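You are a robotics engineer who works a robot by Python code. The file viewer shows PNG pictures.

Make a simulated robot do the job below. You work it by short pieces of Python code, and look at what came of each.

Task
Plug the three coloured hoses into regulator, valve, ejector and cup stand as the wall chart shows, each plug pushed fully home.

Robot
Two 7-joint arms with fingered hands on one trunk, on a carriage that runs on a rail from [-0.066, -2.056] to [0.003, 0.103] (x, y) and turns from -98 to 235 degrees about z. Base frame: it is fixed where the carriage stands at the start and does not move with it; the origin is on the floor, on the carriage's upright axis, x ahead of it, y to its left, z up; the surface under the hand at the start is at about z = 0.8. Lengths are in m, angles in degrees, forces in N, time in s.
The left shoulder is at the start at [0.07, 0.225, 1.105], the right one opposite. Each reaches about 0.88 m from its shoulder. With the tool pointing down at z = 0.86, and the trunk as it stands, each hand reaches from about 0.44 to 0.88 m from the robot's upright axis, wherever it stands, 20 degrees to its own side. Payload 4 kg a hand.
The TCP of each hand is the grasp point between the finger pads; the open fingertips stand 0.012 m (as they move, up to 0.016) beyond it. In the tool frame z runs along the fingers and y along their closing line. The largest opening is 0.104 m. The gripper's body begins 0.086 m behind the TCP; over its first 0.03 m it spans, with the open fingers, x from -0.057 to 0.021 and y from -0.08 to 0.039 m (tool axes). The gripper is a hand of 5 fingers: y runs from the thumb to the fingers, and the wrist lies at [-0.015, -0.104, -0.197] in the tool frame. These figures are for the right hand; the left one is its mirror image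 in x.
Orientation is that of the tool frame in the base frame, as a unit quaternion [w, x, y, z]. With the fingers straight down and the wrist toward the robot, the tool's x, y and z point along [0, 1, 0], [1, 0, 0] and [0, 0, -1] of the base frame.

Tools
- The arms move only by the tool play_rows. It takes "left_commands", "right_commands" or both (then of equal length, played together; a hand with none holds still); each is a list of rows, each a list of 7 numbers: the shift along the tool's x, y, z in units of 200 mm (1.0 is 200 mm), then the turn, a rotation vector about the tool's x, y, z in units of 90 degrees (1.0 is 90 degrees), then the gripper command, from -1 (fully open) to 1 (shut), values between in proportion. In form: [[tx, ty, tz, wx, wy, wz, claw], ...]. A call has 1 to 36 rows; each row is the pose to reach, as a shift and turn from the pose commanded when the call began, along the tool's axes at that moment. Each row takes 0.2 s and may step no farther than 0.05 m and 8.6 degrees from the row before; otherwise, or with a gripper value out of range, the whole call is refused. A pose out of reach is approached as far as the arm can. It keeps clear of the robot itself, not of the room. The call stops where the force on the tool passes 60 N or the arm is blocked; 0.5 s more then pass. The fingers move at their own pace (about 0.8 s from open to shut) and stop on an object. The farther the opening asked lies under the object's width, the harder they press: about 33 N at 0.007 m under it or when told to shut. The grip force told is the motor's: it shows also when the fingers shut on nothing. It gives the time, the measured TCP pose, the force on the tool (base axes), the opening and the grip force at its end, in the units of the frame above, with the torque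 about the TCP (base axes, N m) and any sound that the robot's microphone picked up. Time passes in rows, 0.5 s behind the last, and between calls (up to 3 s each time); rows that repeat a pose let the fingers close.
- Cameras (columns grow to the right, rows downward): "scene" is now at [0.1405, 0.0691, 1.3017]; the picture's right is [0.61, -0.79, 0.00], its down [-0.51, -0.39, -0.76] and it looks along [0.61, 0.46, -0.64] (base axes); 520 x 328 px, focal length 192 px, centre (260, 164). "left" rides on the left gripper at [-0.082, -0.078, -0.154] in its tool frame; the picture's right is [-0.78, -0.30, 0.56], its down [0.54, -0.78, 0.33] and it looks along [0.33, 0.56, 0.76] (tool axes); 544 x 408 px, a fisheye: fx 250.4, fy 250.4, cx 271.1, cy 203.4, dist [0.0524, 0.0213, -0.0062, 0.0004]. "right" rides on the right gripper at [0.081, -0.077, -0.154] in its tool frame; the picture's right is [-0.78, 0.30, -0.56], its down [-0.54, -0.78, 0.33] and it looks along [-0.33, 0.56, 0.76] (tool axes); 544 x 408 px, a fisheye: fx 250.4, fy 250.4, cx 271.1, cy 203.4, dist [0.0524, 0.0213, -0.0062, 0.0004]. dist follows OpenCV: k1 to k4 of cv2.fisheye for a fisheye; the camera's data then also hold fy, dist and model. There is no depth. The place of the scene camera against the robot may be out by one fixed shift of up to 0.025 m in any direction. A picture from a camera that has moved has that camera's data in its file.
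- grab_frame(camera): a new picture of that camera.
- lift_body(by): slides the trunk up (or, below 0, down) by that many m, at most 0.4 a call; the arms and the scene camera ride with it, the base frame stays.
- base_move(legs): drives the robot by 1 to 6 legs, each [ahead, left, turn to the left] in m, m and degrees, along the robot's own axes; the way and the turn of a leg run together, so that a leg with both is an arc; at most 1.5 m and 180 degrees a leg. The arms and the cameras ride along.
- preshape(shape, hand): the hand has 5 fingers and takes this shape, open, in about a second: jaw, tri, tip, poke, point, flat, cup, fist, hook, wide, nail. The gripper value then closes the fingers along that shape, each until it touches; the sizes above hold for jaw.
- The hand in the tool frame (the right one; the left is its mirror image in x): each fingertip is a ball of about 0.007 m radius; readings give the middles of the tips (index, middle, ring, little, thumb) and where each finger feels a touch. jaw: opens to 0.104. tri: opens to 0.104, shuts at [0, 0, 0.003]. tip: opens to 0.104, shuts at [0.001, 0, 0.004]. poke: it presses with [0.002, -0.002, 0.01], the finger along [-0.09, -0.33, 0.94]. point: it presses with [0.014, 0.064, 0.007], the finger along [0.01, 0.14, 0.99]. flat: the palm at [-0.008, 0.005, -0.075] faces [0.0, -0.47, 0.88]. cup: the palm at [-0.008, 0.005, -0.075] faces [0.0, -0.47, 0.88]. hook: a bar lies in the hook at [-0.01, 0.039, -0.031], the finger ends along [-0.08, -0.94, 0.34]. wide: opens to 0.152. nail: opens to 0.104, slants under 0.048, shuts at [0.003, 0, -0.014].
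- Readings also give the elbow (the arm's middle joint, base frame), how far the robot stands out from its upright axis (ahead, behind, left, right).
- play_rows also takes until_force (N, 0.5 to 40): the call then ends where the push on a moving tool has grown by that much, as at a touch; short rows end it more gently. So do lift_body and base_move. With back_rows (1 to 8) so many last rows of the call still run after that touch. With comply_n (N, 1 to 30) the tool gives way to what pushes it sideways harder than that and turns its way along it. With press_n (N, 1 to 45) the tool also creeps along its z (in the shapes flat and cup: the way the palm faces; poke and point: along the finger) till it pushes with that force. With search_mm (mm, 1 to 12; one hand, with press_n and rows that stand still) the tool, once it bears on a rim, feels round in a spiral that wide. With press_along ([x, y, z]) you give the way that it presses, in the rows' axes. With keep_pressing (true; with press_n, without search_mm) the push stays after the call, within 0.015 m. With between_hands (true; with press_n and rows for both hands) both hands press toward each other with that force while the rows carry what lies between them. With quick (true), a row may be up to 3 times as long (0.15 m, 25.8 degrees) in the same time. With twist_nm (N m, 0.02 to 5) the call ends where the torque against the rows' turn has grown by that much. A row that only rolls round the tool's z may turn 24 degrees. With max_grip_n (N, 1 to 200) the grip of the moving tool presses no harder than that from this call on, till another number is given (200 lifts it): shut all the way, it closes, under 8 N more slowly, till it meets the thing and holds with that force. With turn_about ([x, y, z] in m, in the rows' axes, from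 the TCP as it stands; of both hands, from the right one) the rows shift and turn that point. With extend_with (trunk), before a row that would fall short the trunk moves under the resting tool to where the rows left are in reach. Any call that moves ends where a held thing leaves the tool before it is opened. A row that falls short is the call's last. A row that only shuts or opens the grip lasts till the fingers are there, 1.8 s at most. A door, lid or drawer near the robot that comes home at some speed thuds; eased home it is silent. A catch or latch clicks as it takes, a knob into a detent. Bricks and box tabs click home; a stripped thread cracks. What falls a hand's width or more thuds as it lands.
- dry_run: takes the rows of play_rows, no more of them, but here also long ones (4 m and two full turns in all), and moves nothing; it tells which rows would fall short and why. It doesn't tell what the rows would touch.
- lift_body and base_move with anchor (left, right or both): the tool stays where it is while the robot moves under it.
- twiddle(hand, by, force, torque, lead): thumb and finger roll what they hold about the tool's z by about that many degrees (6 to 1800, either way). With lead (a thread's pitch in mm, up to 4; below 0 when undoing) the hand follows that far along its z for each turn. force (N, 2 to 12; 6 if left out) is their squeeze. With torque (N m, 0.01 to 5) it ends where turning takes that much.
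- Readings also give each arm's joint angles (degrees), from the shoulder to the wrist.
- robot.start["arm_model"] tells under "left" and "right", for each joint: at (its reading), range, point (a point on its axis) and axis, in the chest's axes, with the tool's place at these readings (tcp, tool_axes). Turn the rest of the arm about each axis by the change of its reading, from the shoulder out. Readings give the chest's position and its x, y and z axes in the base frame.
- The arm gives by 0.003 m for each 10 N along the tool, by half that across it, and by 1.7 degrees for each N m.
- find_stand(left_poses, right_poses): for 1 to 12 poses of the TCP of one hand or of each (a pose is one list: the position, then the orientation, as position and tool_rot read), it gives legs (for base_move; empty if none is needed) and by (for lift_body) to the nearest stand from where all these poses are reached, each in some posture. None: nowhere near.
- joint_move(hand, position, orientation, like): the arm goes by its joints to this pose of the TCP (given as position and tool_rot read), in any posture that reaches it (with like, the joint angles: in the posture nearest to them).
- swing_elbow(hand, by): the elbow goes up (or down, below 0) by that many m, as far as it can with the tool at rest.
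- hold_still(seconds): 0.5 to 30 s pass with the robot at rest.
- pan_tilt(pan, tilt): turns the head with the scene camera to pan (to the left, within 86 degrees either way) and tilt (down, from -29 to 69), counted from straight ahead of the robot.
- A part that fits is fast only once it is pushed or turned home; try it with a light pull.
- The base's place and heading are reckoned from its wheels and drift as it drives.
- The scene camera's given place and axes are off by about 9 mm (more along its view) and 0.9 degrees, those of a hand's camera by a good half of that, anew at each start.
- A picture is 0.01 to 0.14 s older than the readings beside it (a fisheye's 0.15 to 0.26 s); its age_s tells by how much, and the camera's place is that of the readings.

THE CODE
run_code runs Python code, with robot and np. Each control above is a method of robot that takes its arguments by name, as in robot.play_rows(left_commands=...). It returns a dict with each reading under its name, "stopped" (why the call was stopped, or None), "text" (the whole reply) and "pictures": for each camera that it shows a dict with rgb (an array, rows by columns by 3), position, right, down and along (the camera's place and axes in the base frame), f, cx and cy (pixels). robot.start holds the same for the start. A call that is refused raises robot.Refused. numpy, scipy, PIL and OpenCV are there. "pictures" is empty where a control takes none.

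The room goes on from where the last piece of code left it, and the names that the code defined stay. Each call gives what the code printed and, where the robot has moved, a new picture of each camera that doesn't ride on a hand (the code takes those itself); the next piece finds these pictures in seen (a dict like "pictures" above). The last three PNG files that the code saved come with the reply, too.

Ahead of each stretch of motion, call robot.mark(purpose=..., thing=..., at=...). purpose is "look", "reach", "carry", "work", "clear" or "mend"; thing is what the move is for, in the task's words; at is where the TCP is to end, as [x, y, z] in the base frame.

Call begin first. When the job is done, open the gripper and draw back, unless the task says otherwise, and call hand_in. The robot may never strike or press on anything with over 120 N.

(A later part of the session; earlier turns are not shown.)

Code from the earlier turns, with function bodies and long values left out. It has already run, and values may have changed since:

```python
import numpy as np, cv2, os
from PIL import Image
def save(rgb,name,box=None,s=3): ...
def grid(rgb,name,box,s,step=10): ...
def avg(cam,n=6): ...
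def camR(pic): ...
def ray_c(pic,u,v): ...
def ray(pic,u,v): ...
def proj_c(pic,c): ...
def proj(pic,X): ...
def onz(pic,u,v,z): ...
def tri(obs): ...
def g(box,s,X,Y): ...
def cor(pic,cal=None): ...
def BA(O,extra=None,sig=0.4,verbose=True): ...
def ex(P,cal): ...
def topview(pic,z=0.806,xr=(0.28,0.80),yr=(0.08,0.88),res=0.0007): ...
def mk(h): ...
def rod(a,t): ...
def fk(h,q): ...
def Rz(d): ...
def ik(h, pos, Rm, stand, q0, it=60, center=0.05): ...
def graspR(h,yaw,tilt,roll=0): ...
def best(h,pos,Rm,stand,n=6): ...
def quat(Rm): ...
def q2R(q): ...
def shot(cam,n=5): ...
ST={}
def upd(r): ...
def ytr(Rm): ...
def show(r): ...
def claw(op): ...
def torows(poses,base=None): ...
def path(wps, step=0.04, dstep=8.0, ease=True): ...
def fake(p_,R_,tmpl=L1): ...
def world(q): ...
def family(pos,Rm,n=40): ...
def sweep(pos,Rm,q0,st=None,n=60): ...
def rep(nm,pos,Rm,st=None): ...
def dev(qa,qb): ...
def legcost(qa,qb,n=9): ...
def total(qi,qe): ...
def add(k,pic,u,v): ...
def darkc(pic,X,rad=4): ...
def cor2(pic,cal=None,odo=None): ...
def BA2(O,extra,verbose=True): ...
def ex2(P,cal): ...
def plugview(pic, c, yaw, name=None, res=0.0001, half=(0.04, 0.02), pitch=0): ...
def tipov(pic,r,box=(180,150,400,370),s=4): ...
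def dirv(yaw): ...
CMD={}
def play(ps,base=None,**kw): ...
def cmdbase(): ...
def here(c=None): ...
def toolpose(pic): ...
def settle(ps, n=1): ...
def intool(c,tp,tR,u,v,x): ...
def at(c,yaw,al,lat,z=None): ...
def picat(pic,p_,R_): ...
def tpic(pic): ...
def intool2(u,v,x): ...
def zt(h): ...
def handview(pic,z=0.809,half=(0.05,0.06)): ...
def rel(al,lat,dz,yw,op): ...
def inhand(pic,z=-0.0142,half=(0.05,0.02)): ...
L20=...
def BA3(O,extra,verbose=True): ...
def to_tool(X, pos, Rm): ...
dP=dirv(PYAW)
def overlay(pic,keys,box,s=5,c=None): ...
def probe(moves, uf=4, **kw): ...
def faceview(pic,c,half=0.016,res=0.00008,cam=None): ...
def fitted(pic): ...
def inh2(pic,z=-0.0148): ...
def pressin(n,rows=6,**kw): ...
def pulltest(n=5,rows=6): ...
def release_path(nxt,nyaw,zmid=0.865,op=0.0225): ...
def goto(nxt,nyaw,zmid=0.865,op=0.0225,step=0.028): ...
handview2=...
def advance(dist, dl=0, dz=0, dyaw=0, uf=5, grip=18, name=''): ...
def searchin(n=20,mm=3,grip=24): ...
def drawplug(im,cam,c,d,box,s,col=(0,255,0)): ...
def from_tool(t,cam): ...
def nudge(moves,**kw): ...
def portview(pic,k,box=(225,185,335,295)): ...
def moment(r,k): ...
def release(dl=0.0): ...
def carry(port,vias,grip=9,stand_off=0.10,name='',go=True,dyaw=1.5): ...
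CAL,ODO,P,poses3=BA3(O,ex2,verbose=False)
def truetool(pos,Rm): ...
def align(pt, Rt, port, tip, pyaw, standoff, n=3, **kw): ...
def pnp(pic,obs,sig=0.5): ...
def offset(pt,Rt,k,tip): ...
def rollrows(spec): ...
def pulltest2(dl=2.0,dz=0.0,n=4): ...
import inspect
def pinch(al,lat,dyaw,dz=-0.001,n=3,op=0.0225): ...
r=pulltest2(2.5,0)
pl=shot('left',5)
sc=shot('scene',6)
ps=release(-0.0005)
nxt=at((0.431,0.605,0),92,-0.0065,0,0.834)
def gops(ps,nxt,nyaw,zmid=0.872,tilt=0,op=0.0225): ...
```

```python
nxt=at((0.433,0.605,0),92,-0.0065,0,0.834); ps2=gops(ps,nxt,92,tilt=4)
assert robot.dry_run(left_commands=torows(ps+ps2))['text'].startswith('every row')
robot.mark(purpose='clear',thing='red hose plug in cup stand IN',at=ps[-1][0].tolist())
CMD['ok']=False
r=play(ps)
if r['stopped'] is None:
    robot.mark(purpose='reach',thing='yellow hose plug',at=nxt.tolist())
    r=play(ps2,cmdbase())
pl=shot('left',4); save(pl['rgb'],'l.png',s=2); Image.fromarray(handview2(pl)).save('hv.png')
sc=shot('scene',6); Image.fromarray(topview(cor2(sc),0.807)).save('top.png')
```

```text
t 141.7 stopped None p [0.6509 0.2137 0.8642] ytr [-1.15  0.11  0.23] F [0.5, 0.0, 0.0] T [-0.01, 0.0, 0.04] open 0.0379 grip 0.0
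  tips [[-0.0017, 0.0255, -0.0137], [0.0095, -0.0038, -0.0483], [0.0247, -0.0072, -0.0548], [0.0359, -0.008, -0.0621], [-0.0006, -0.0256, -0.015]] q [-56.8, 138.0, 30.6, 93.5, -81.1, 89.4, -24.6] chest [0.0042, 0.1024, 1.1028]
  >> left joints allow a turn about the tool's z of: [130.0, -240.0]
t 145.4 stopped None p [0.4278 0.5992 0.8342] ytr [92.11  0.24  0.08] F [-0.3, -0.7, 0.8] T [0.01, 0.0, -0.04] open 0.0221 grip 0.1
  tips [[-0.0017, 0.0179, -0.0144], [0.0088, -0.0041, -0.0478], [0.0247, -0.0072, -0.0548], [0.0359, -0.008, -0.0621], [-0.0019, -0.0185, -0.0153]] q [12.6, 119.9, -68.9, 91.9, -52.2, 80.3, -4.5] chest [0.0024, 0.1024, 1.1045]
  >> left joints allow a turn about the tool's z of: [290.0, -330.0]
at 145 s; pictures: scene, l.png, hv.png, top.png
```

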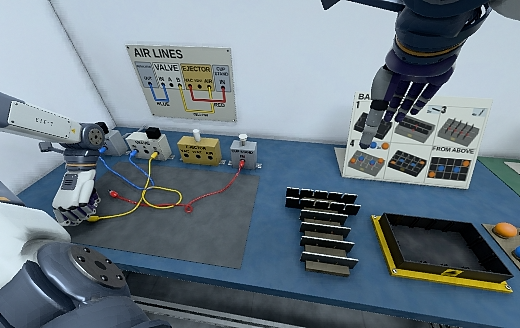

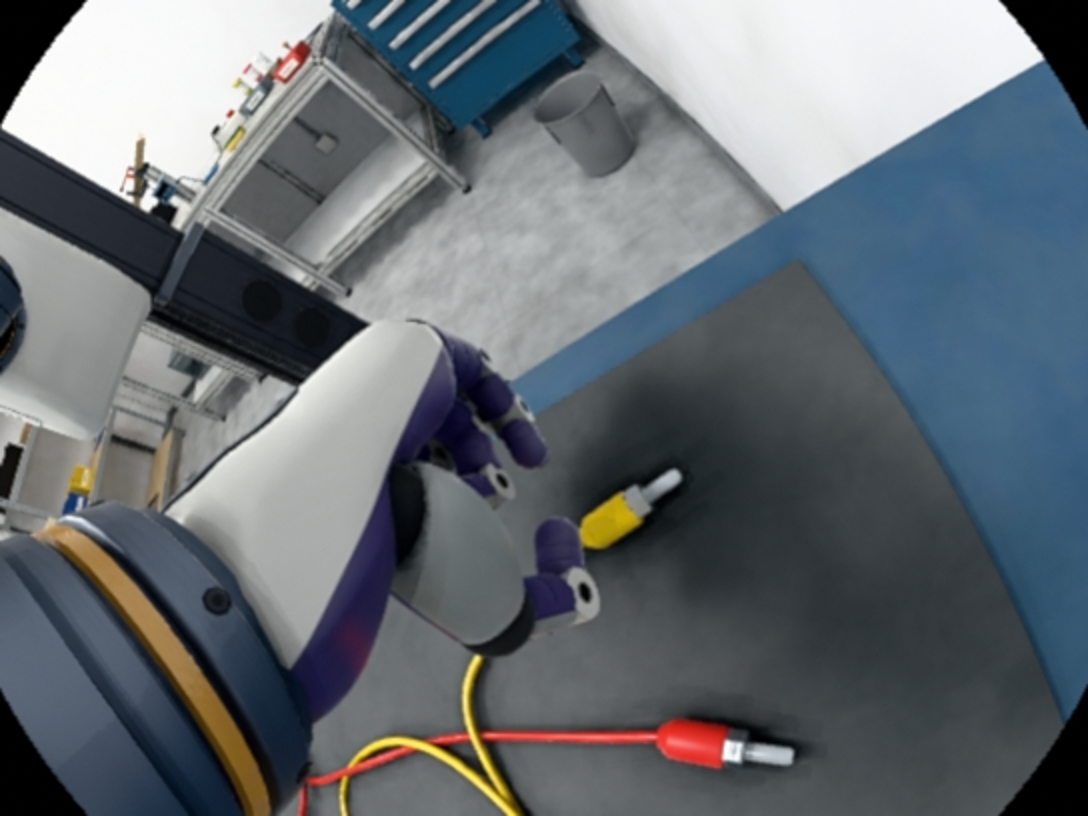

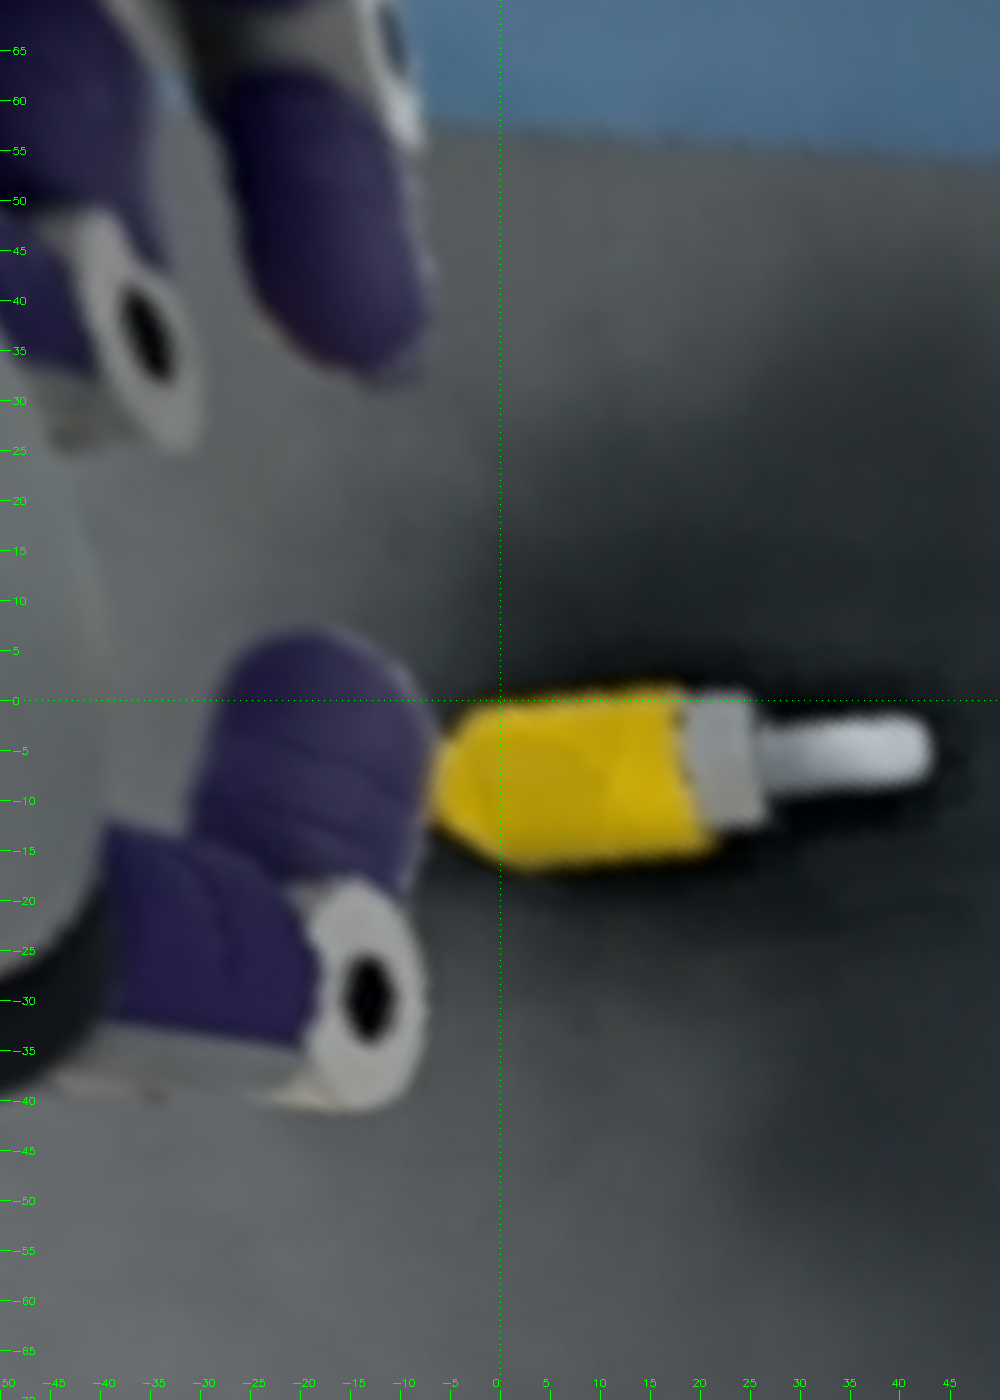

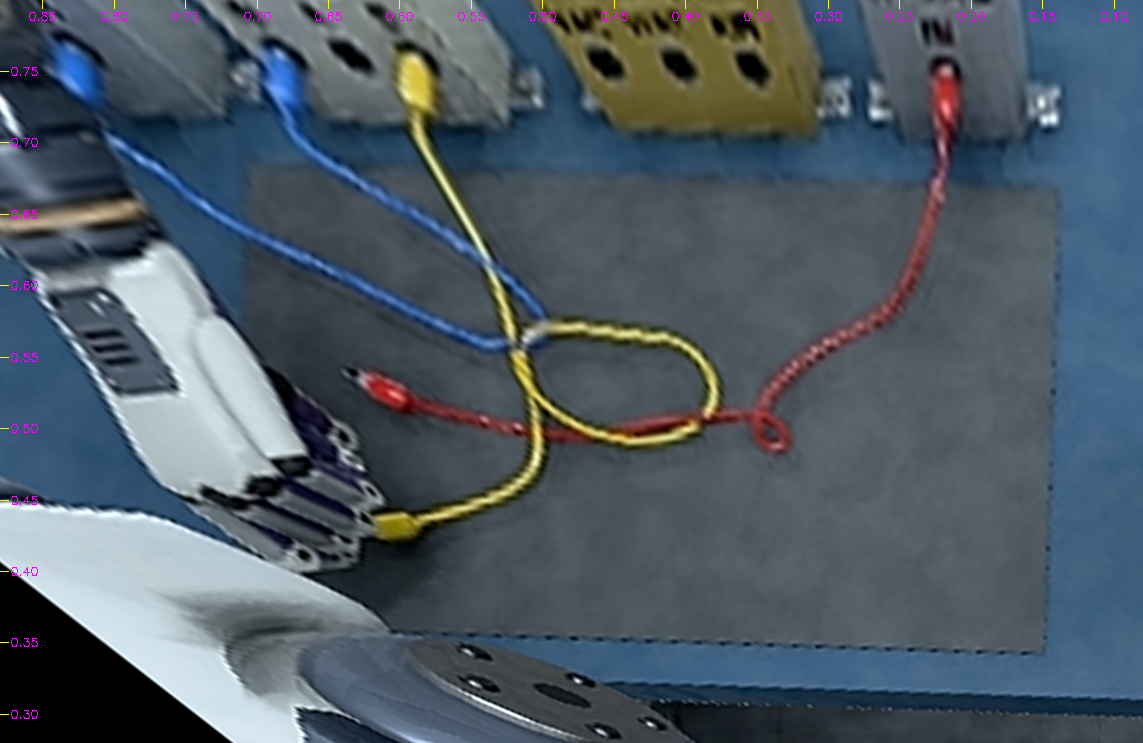

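```python
pb=ST['p'].copy(); y0=ytr(ST['R'])[0]; co=claw(0.0225)
W=[(0.0005,-0.0045,0.826,2.5),(0.001,-0.0077,0.816,4.3),(0.001,-0.0082,0.806,4.5),(0.001,-0.0082,0.8005,4.5),(0.001,-0.0082,0.799,4.5)]
ps=[(at(pb,y0,a_,l_,z_),graspR('left',y0+dy,0,0),co) for a_,l_,z_,dy in W]
robot.mark(purpose='reach',thing='yellow hose plug',at=ps[-1][0].tolist())
r=play(ps,(ST['p'],ST['R']))
pl=shot('left',4); Image.fromarray(handview2(pl,half=(0.05,0.04))).save('hv.png')
```

```text
t 146.7 stopped None p [0.4382 0.5991 0.8008] ytr [96.81  0.09  0.08] F [0.5, 0.1, -0.2] T [-0.02, 0.01, 0.0] open 0.0221 grip 0.1
  tips [[-0.0017, 0.0179, -0.0144], [0.0088, -0.0041, -0.0478], [0.0247, -0.0072, -0.0548], [0.0359, -0.008, -0.0621], [-0.0019, -0.0185, -0.0153]] q [11.6, 114.3, -69.1, 86.9, -50.6, 79.4, -2.0] chest [0.0023, 0.1024, 1.1045]
  >> left joints allow a turn about the tool's z of: [290.0, -330.0]
at 147 s; pictures: scene, hv.png
```

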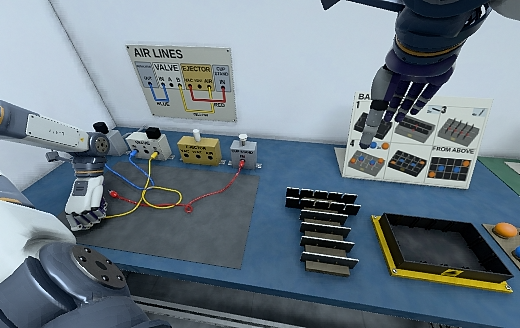

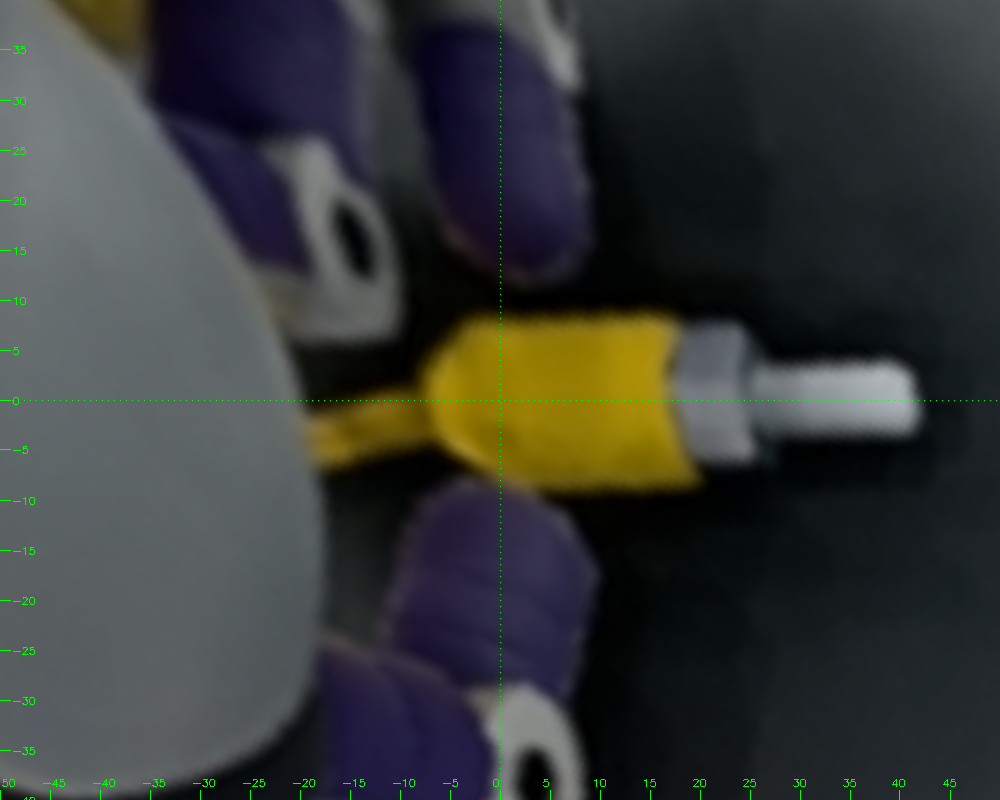

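```python
robot.mark(purpose='reach',thing='yellow hose plug',at=at(ST['p'],96.8,0.0012,0,0.795).tolist())
r=pinch(0.0012,0,0.3,dz=-0.002,n=3)
pl=shot('left',4); Image.fromarray(handview2(pl,half=(0.05,0.04))).save('hv.png')
for t1,t2 in [(0,0),(5,8),(8,12)]:
    vias=[(0.444,0.582,0.842,90,t1/2),(0.485,0.505,0.868,66,t1),(0.555,0.405,0.864,28,t2)]
    carry('eAIR',vias,go=False)
fin=P['eAIR']-0.023*dP+[0,0,-0.012]; pre=P['eAIR']-0.10*dP+[0,0,-0.012]
w=[[*ST['p'],*ytr(ST['R']),1],[0.485,0.505,0.868,66,5,0,1],[0.555,0.405,0.864,28,8,0,1],[*pre,0,0,0,1],[*fin,-2,0,0,1]]
print(robot.dry_run(left_commands=torows(path(w,step=0.04)))['text'])
```

```text
t 149.1 stopped None p [0.4374 0.6002 0.7961] ytr [97.22  0.17  0.15] F [0.3, 0.2, 3.2] T [0.01, 0.02, -0.01] open 0.0101 grip 4.9
  tips [[-0.0041, 0.0105, -0.014], [0.0087, -0.0029, -0.0558], [0.025, -0.0069, -0.063], [0.036, -0.0081, -0.0686], [-0.0027, -0.0142, -0.0158]] q [11.4, 113.4, -69.3, 86.1, -50.5, 79.1, -1.7] chest [0.002, 0.1019, 1.1046]
  >> left_mean force: [-0.05, -0.54, 1.47]
  >> left_touch: [[-0.0044, 0.0084, -0.0116], -, -, -, [-0.0027, -0.0078, -0.0158]]
  >> right_mean force: [-0.12, 0.05, 0.07]
  >> left joints allow a turn about the tool's z of: [290.0, -330.0]
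20 every row is in reach
20 every row is in reach
21 every row is in reach
every row is in reach
left fingertips at the last pose, as now bent (base frame): [[0.697, 0.349, 0.84], [0.683, 0.336, 0.882], [0.667, 0.332, 0.889], [0.656, 0.332, 0.894], [0.695, 0.324, 0.842]]
at 149 s; pictures: scene, hv.png
```

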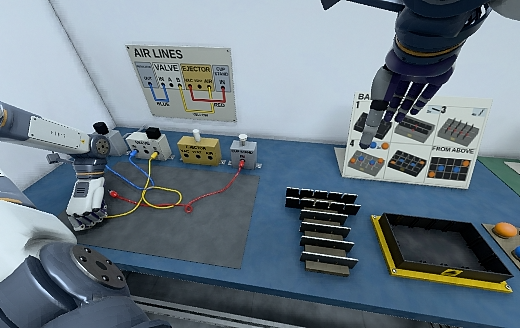

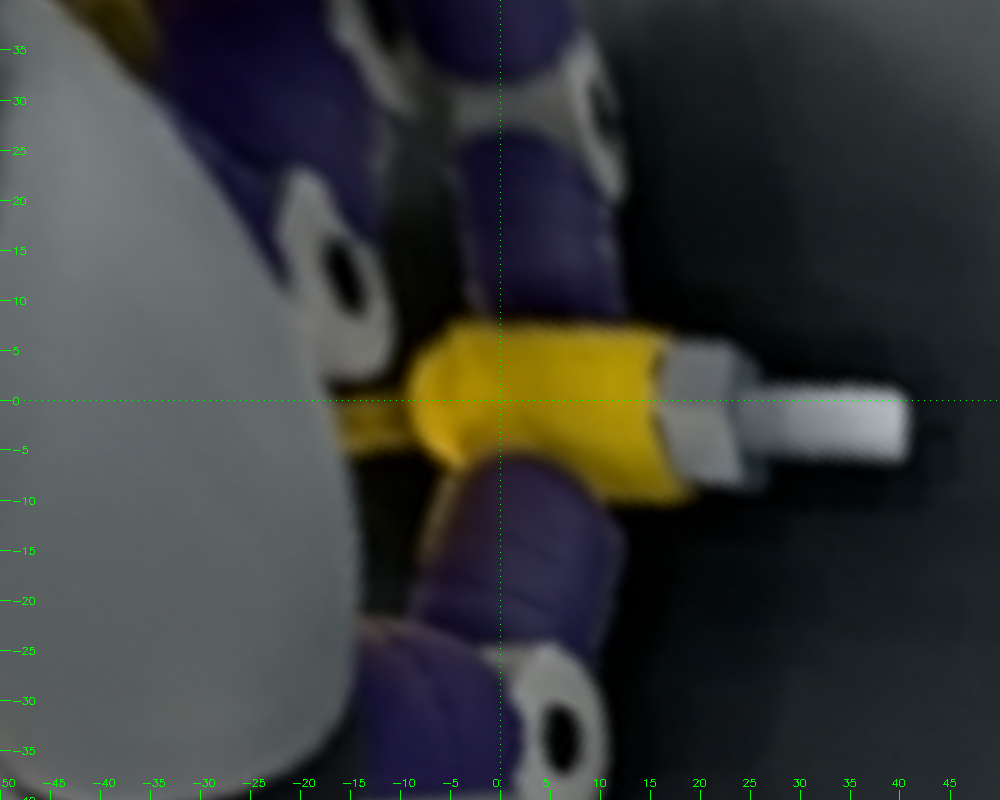

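```python
vias=[(0.444,0.582,0.842,90,1),(0.485,0.505,0.868,66,3),(0.555,0.405,0.864,28,4)]
r=carry('eAIR',vias,name='yellow hose plug to ejector AIR',dyaw=2.5)
pl=shot('left',6); save(pl['rgb'],'l.png',s=2); Image.fromarray(inh2(pl,-0.0115)).save('ih.png')
Image.fromarray(overlay(pl,['eAIR','eVENT','eVAC','e_tl','e_tr','e_btl','e_btr','e_br','e_screw','c_tl'],(270,10,500,260),5)).save('o1.png')
```

```text
20 every row is in reach
t 153.4 stopped None p [0.6165 0.3414 0.8267] ytr [ 0.69  0.11 -0.12] F [0.5, 0.1, -0.4] T [-0.03, 0.01, 0.01] open 0.0092 grip 9.2
  tips [[-0.0023, 0.0112, -0.0141], [0.0096, -0.0021, -0.0593], [0.0248, -0.0041, -0.0648], [0.0369, -0.0056, -0.0711], [-0.0032, -0.0132, -0.0151]] q [-44.4, 122.2, 12.5, 105.3, -92.9, 83.3, -25.0] chest [0.0024, 0.1024, 1.1045]
  >> left_touch: [[-0.0038, 0.007, -0.014], -, -, -, [-0.003, -0.0082, -0.0144]]
  >> left joints allow a turn about the tool's z of: [240.0, -230.0]
at 154 s; pictures: scene, l.png, ih.png, o1.png
```

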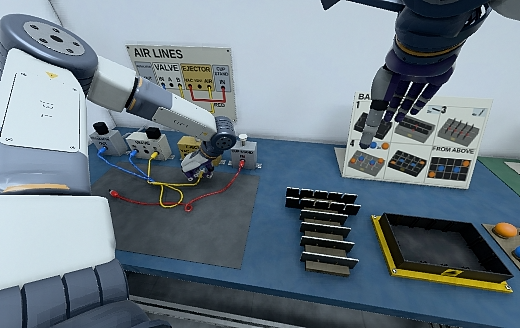

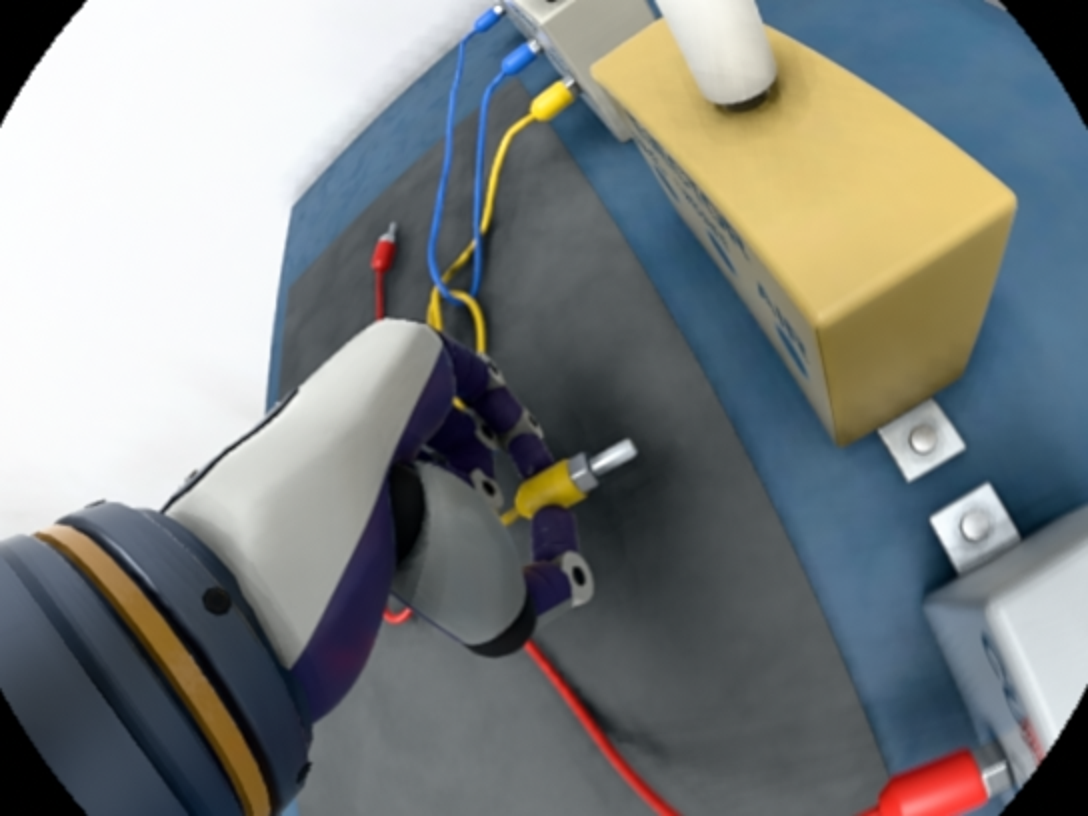

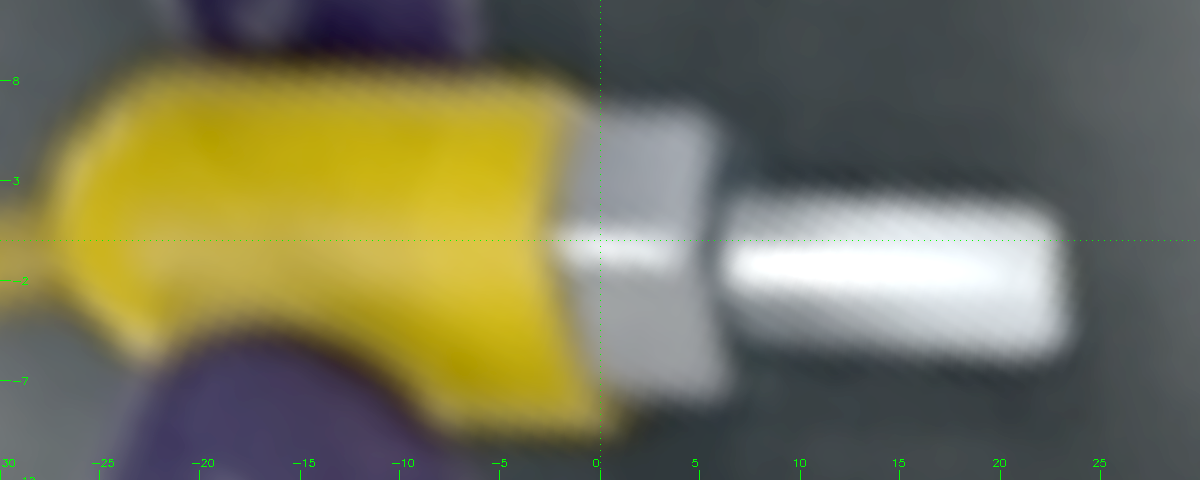

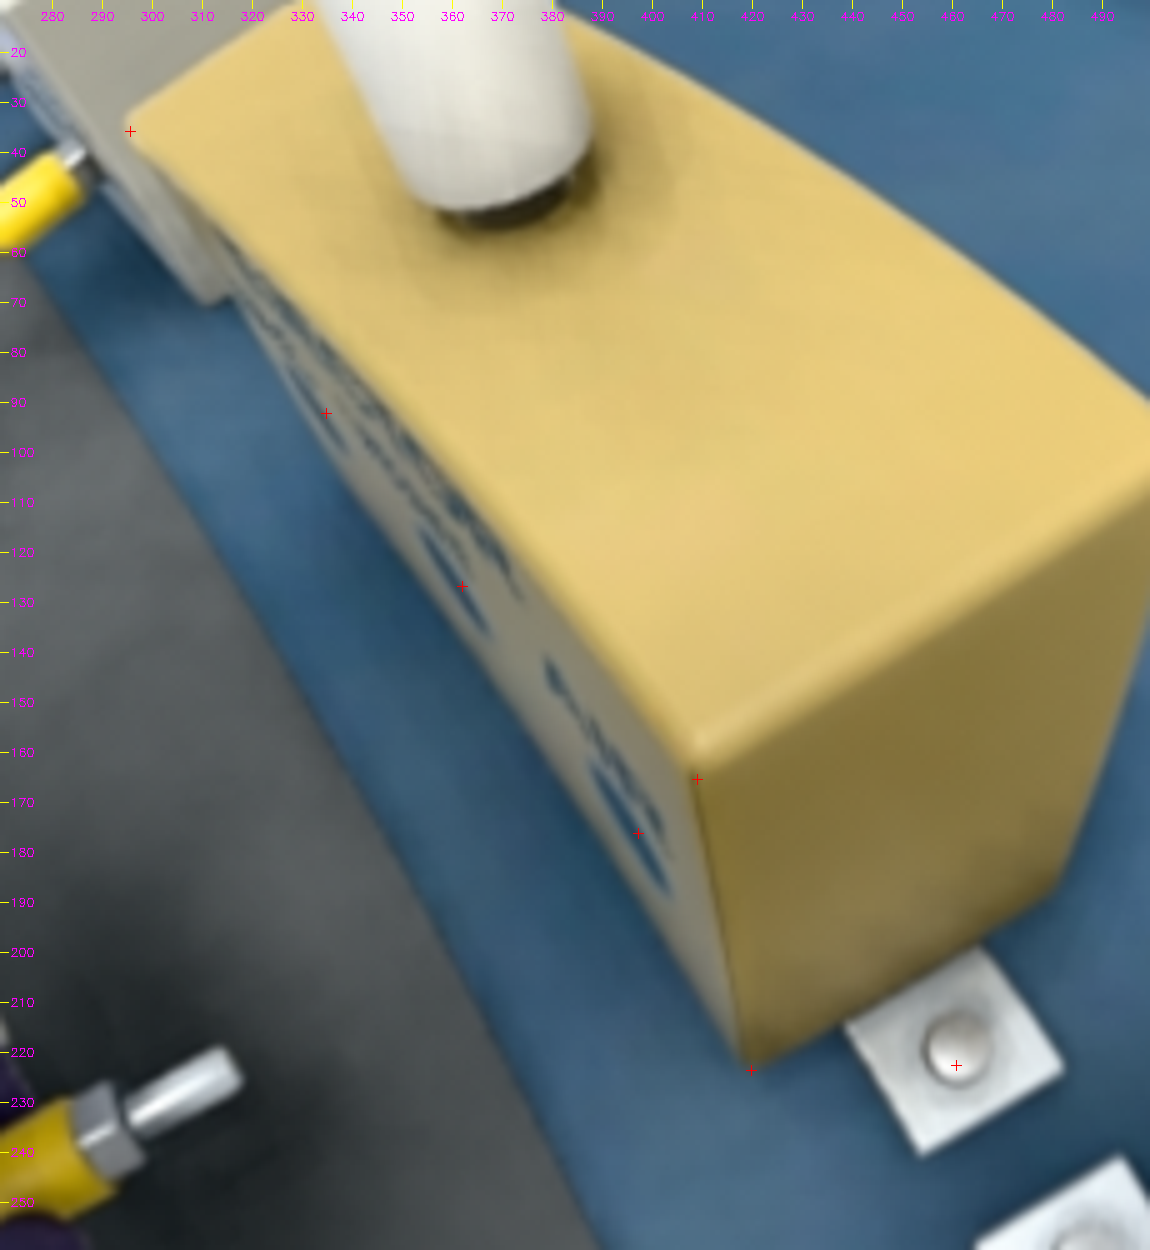

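```python
def zooms(pic,ks,w=18,s=9,name='o1.png'):
    cam=cor2(pic); ims=[]
    for k in ks:
        u,v=proj(cam,P[k]); b=(int(u)-w,int(v)-w,int(u)+w,int(v)+w); ims.append(overlay(pic,[k],b,s)); print(k,round(u,1),round(v,1))
    while len(ims)%4: ims.append(ims[0]*0)
    Image.fromarray(np.vstack([np.hstack(ims[i:i+4]) for i in range(0,len(ims),4)])).save(name)
zooms(pl,['eAIR','eVENT','eVAC','e_tl','e_tr','e_btr','e_br','e_screw'])
plA=pl
```

```text
eAIR 397.2 176.2
eVENT 361.9 126.8
eVAC 334.8 92.2
e_tl 295.7 35.8
e_tr 409.0 165.3
e_btr 508.9 100.6
e_br 419.7 223.7
e_screw 460.7 222.6
at 154 s; pictures: o1.png
```

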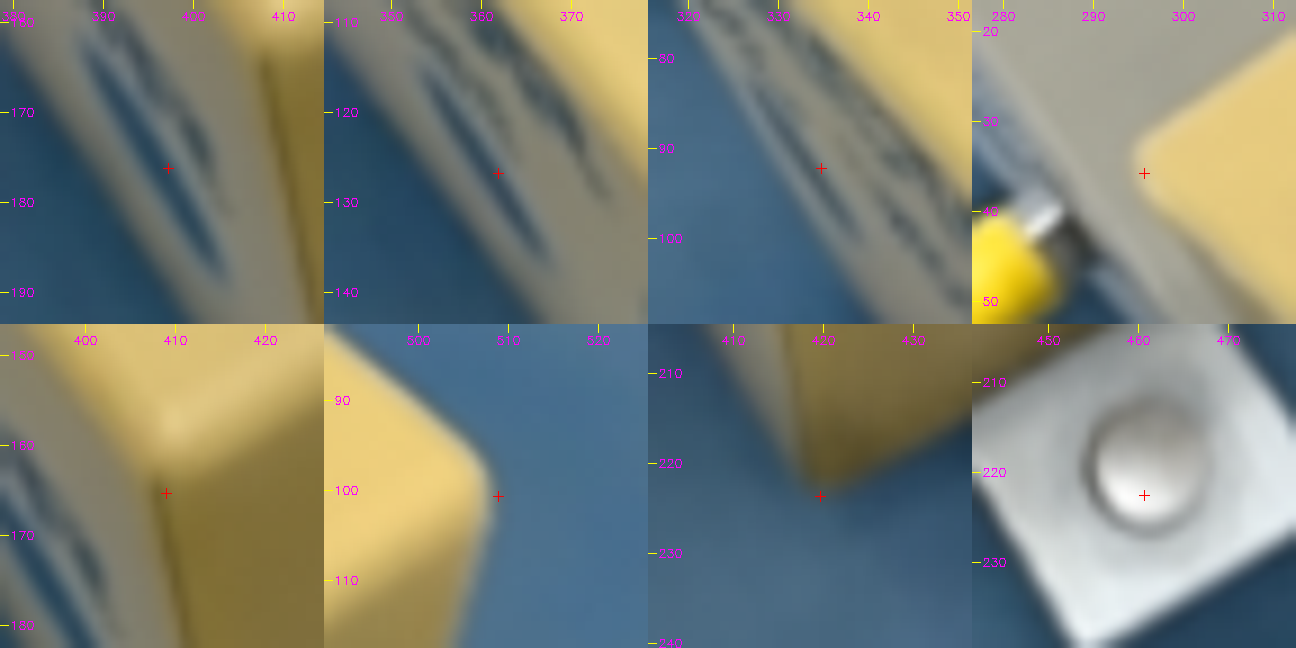

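```python
obs={'eAIR':(395.4,175.0),'eVENT':(360.3,125.8),'eVAC':(333.2,91.5),'e_tl':(294.3,34.2),'e_tr':(408.8,162.7),'e_btr':(508,99.5),'e_br':(419.8,224),'e_screw':(461.3,219.4)}
pt,Rt=truetool(*pnp(pl,obs)); print(pt,ST['p'])
tip=[-0.0402,-0.0022,-0.0115]; offset(pt,Rt,'eAIR',tip)
pt2,Rt2=truetool(*pnp(pl,{k:obs[k] for k in ['eAIR','eVENT','eVAC']})); offset(pt2,Rt2,'eAIR',tip)
ptA,RtA=pt,Rt
```

```text
pnp shift mm [ 0.2279 -0.5257 -0.9433] res [[0.6, 0.0], [0.4, -0.1], [0.4, -0.2], [0.1, 0.7], [-1.4, 0.8], [-0.3, -1.0], [-1.0, -1.2], [-1.3, 2.2]]
[0.616  0.3403 0.8277] [0.6165 0.3414 0.8267]
tip to port: ahead, left, up mm [59.8704  0.684   0.1837] hand ytr [ 0.9769  0.3411 -0.1858]
pnp shift mm [ 0.5205 -0.9008 -0.6265] res [[0.1, 0.1], [0.1, 0.1], [0.2, 0.0]]
tip to port: ahead, left, up mm [59.6049  1.0447 -0.1463] hand ytr [ 1.0014  0.3384 -0.1769]
at 154 s; pictures: none, as the robot has not moved
```

```python
tip=[-0.0402,-0.0028,-0.0115]
robot.mark(purpose='carry',thing='yellow hose plug to ejector AIR',at=(P['eAIR']-0.065*dP+[0,0,-0.0115]).tolist())
r=align(pt2,Rt2,'eAIR',tip,-3.5,0.025,n=4,max_grip_n=20)
pl=shot('left',6); Image.fromarray(inh2(pl,-0.0115)).save('ih.png'); save(pl['rgb'],'l.png',s=2)
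zooms(pl,['e_tl','e_tr','e_btr','e_br','e_screw','c_tl','e_btl'])
```

```text
true ytr [ 1.0014  0.3384 -0.1769] shift mm [34.5172  0.0975  0.0977]
t 154.9 stopped None p [0.6501 0.3411 0.8239] ytr [ 1.38 -0.46  0.01] F [-0.8, 0.2, -0.2] T [0.01, 0.02, -0.02] open 0.0076 grip 19.4
  tips [[-0.004, 0.0097, -0.0124], [0.0096, -0.0021, -0.0593], [0.0254, -0.0035, -0.0662], [0.0369, -0.0056, -0.0711], [-0.0025, -0.0133, -0.0163]] q [-49.4, 124.8, 15.3, 96.8, -89.9, 81.8, -30.3] chest [0.0022, 0.1024, 1.1045]
  >> left_touch: [[-0.0046, 0.0061, -0.0135], -, -, -, [-0.0034, -0.0071, -0.0146]]
  >> left joints allow a turn about the tool's z of: [240.0, -180.0]
e_tl 260.1 58.0
e_tr 337.3 207.6
e_btr 451.5 137.9
e_br 380.6 246.3
e_screw 421.5 247.1
c_tl 401.6 354.8
e_btl 317.6 16.6
at 155 s; pictures: scene, ih.png, l.png, o1.png
```

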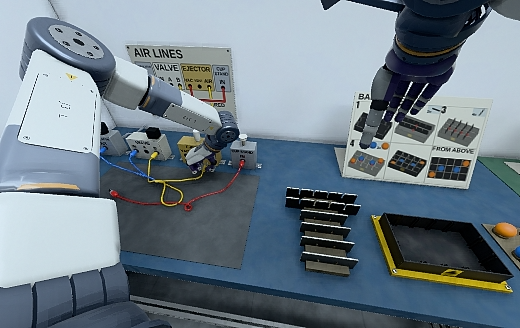

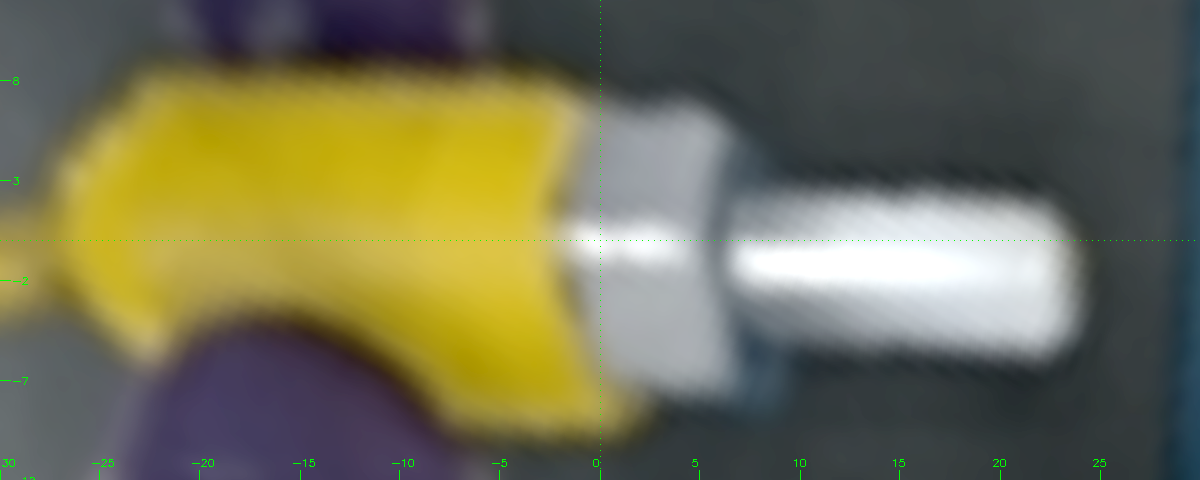

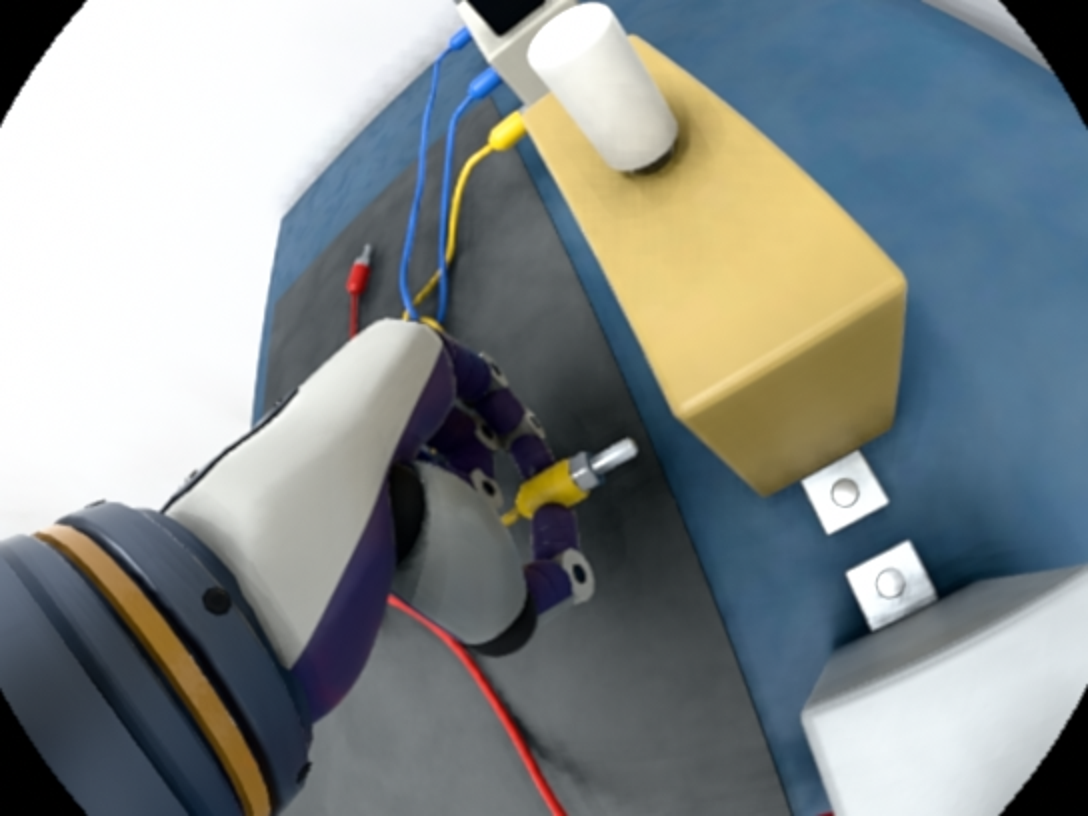

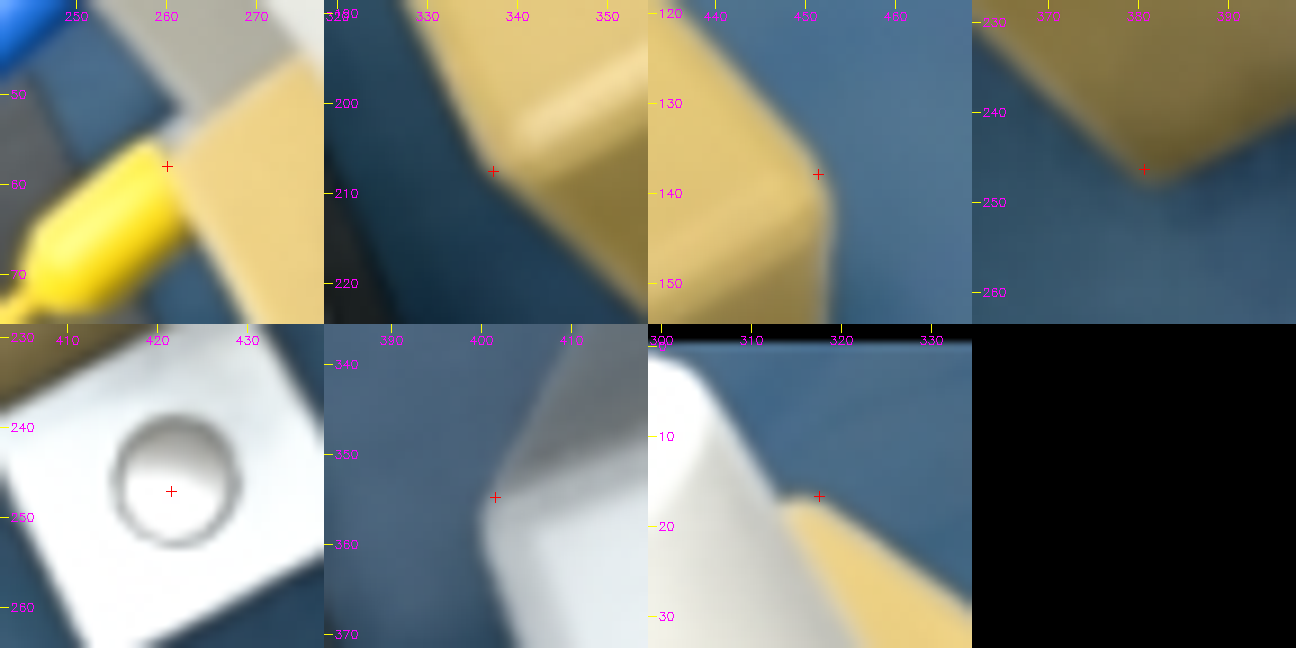

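```python
def relpose(picA,ptA,RtA,picB,feats,sig=0.4):
    # feats: (uA,vA,z,uB,vB): points of known height seen in both pictures
    ct=tpic(L20); RA=RtA@camR(ct); cA=ptA+RtA@ct['position']
    camA=dict(cor2(picA)); camA.update(position=cA,right=RA[:,0],down=RA[:,1],along=RA[:,2])
    ob={}
    for i,(uA,vA,z,uB,vB) in enumerate(feats):
        P['t%d'%i]=np.array(onz(camA,uA,vA,z)); ob['t%d'%i]=(uB,vB)
    out=truetool(*pnp(picB,ob,sig=sig/2))
    for k in ob: del P[k]
    return out
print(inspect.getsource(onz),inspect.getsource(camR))
def crops(pic,pts,w=10,s=12):
    ims=[]
    for u,v in pts:
        b=(int(u)-w,int(v)-w,int(u)+w,int(v)+w); grid(pic['rgb'],'tmp_.png',b,s,5); ims.append(np.array(Image.open('tmp_.png')).copy()); os.remove('tmp_.png')
    return np.hstack(ims)
Image.fromarray(np.vstack([crops(plA,[(454,240),(482,223),(494,241),(465,260),(487,263)]),crops(pl,[(415,266),(443,250),(453,271),(423,286),(445,291)]),crops(plA,[(408,160),(506,99),(420,222),(368,53),(296,35)]),crops(pl,[(340,205),(451,139),(381,246),(322,85),(262,57)])])).save('o2.png')
```

```text
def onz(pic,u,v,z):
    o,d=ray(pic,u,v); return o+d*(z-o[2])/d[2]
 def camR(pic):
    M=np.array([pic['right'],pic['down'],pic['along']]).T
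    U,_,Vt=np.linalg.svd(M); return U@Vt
at 155 s; pictures: o2.png
```

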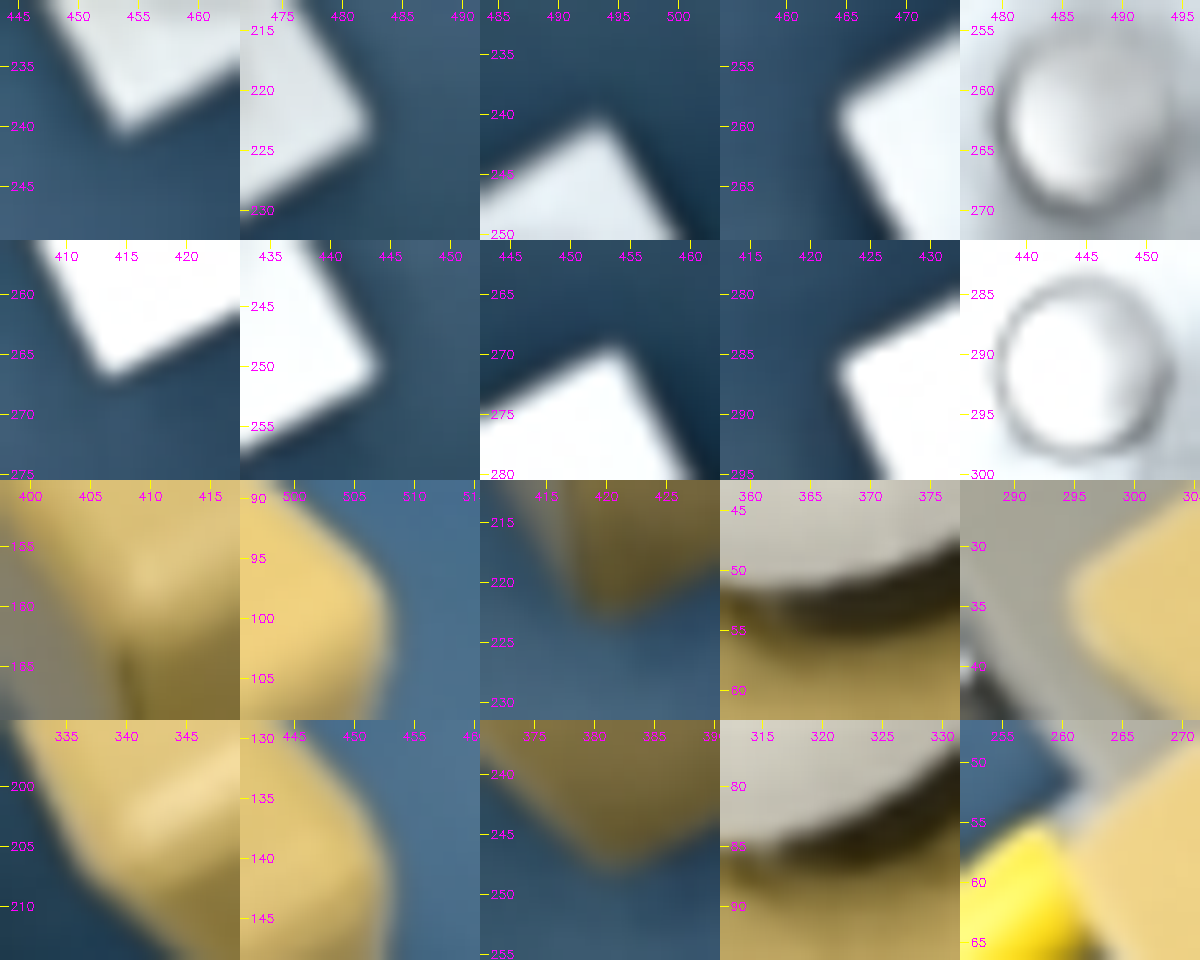

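```python
for zb in (0.802,0.804):
    feats=[(453.7,241.3,zb,413.5,267.3),(482.5,223.3,zb,444.2,250.7),(493.6,240.2,zb,454.0,269.2),(464.3,259.0,zb,422.2,285.9),(486.8,262.2,zb+0.003,444.8,291.2),(461.3,219.4,zb+0.003,422.2,246.0),
       (409.6,158.0,0.892,341.2,203.3),(508,99.5,0.891,453,140),(294.3,34.2,0.892,260.3,56.8)]
    pt,Rt=relpose(plA,pt2,Rt2,pl,feats); print(pt,ST['p']); tip=[-0.0407,-0.0021,-0.0115]; offset(pt,Rt,'eAIR',tip)
```

```text
pnp shift mm [0.5823 0.2377 0.6563] res [[-0.2, 0.5], [-0.0, 0.0], [0.2, -0.6], [0.3, 0.2], [-0.4, -0.1], [-0.1, 0.3], [-0.2, -0.3], [0.6, -0.4], [-0.0, 0.9]]
[0.6491 0.3412 0.8261] [0.6501 0.3411 0.8239]
tip to port: ahead, left, up mm [26.1937 -1.7525  2.1555] hand ytr [ 1.5478 -0.2608 -0.1923]
pnp shift mm [0.5314 0.2252 0.7145] res [[-0.4, 0.5], [-0.2, 0.1], [-0.0, -0.5], [0.2, 0.3], [-0.5, -0.0], [-0.3, 0.4], [0.1, -0.4], [0.8, -0.6], [0.1, 0.9]]
[0.6489 0.3412 0.8263] [0.6501 0.3411 0.8239]
tip to port: ahead, left, up mm [26.3842 -1.7498  2.0511] hand ytr [ 1.5157 -0.3315 -0.1932]
at 155 s; pictures: none, as the robot has not moved
```

```python
r=advance(0.0262,dl=-0.0013,dz=0.0019,dyaw=-0.4,uf=7,grip=20,name='yellow hose plug into ejector AIR')
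pl=shot('left',5); save(pl['rgb'],'l.png',s=2); moment(r,'eAIR')
```

```text
t 158.3 stopped stopped in row 10 (left hand): the force on the tool changed by as much as was asked; the commanded pose now lies on the row's line, as far along as the tool got p [0.6872 0.3391 0.8291] ytr [ 0.92 -0.35 -0.23] F [-1.2, 0.0, -0.8] T [-0.01, -0.03, 0.0] open 0.0074 grip 20.1
  tips [[-0.004, 0.0097, -0.0124], [0.0096, -0.0021, -0.0593], [0.0254, -0.0035, -0.0662], [0.0369, -0.0056, -0.0711], [-0.0034, -0.0135, -0.0149]] q [-54.1, 127.9, 18.0, 87.8, -87.1, 80.5, -36.2] chest [0.0019, 0.1024, 1.1045]
  >> left_touch: [[-0.0024, 0.0072, -0.0139], -, -, -, [-0.003, -0.0085, -0.0149]]
  >> left joints allow a turn about the tool's z of: [110.0, -60.0]
  >> stopped in row 10 (left hand): the force on the tool changed by as much as was asked; the commanded pose now lies on the row's line, as far along as the tool got
depth, left, up mm [10.9439 -0.8589  5.2   ]
port in tool [-0.0308 -0.002  -0.0109] moment at the mouth [-0.011 -0.042  0.002]
at 158 s; pictures: scene, l.png
```

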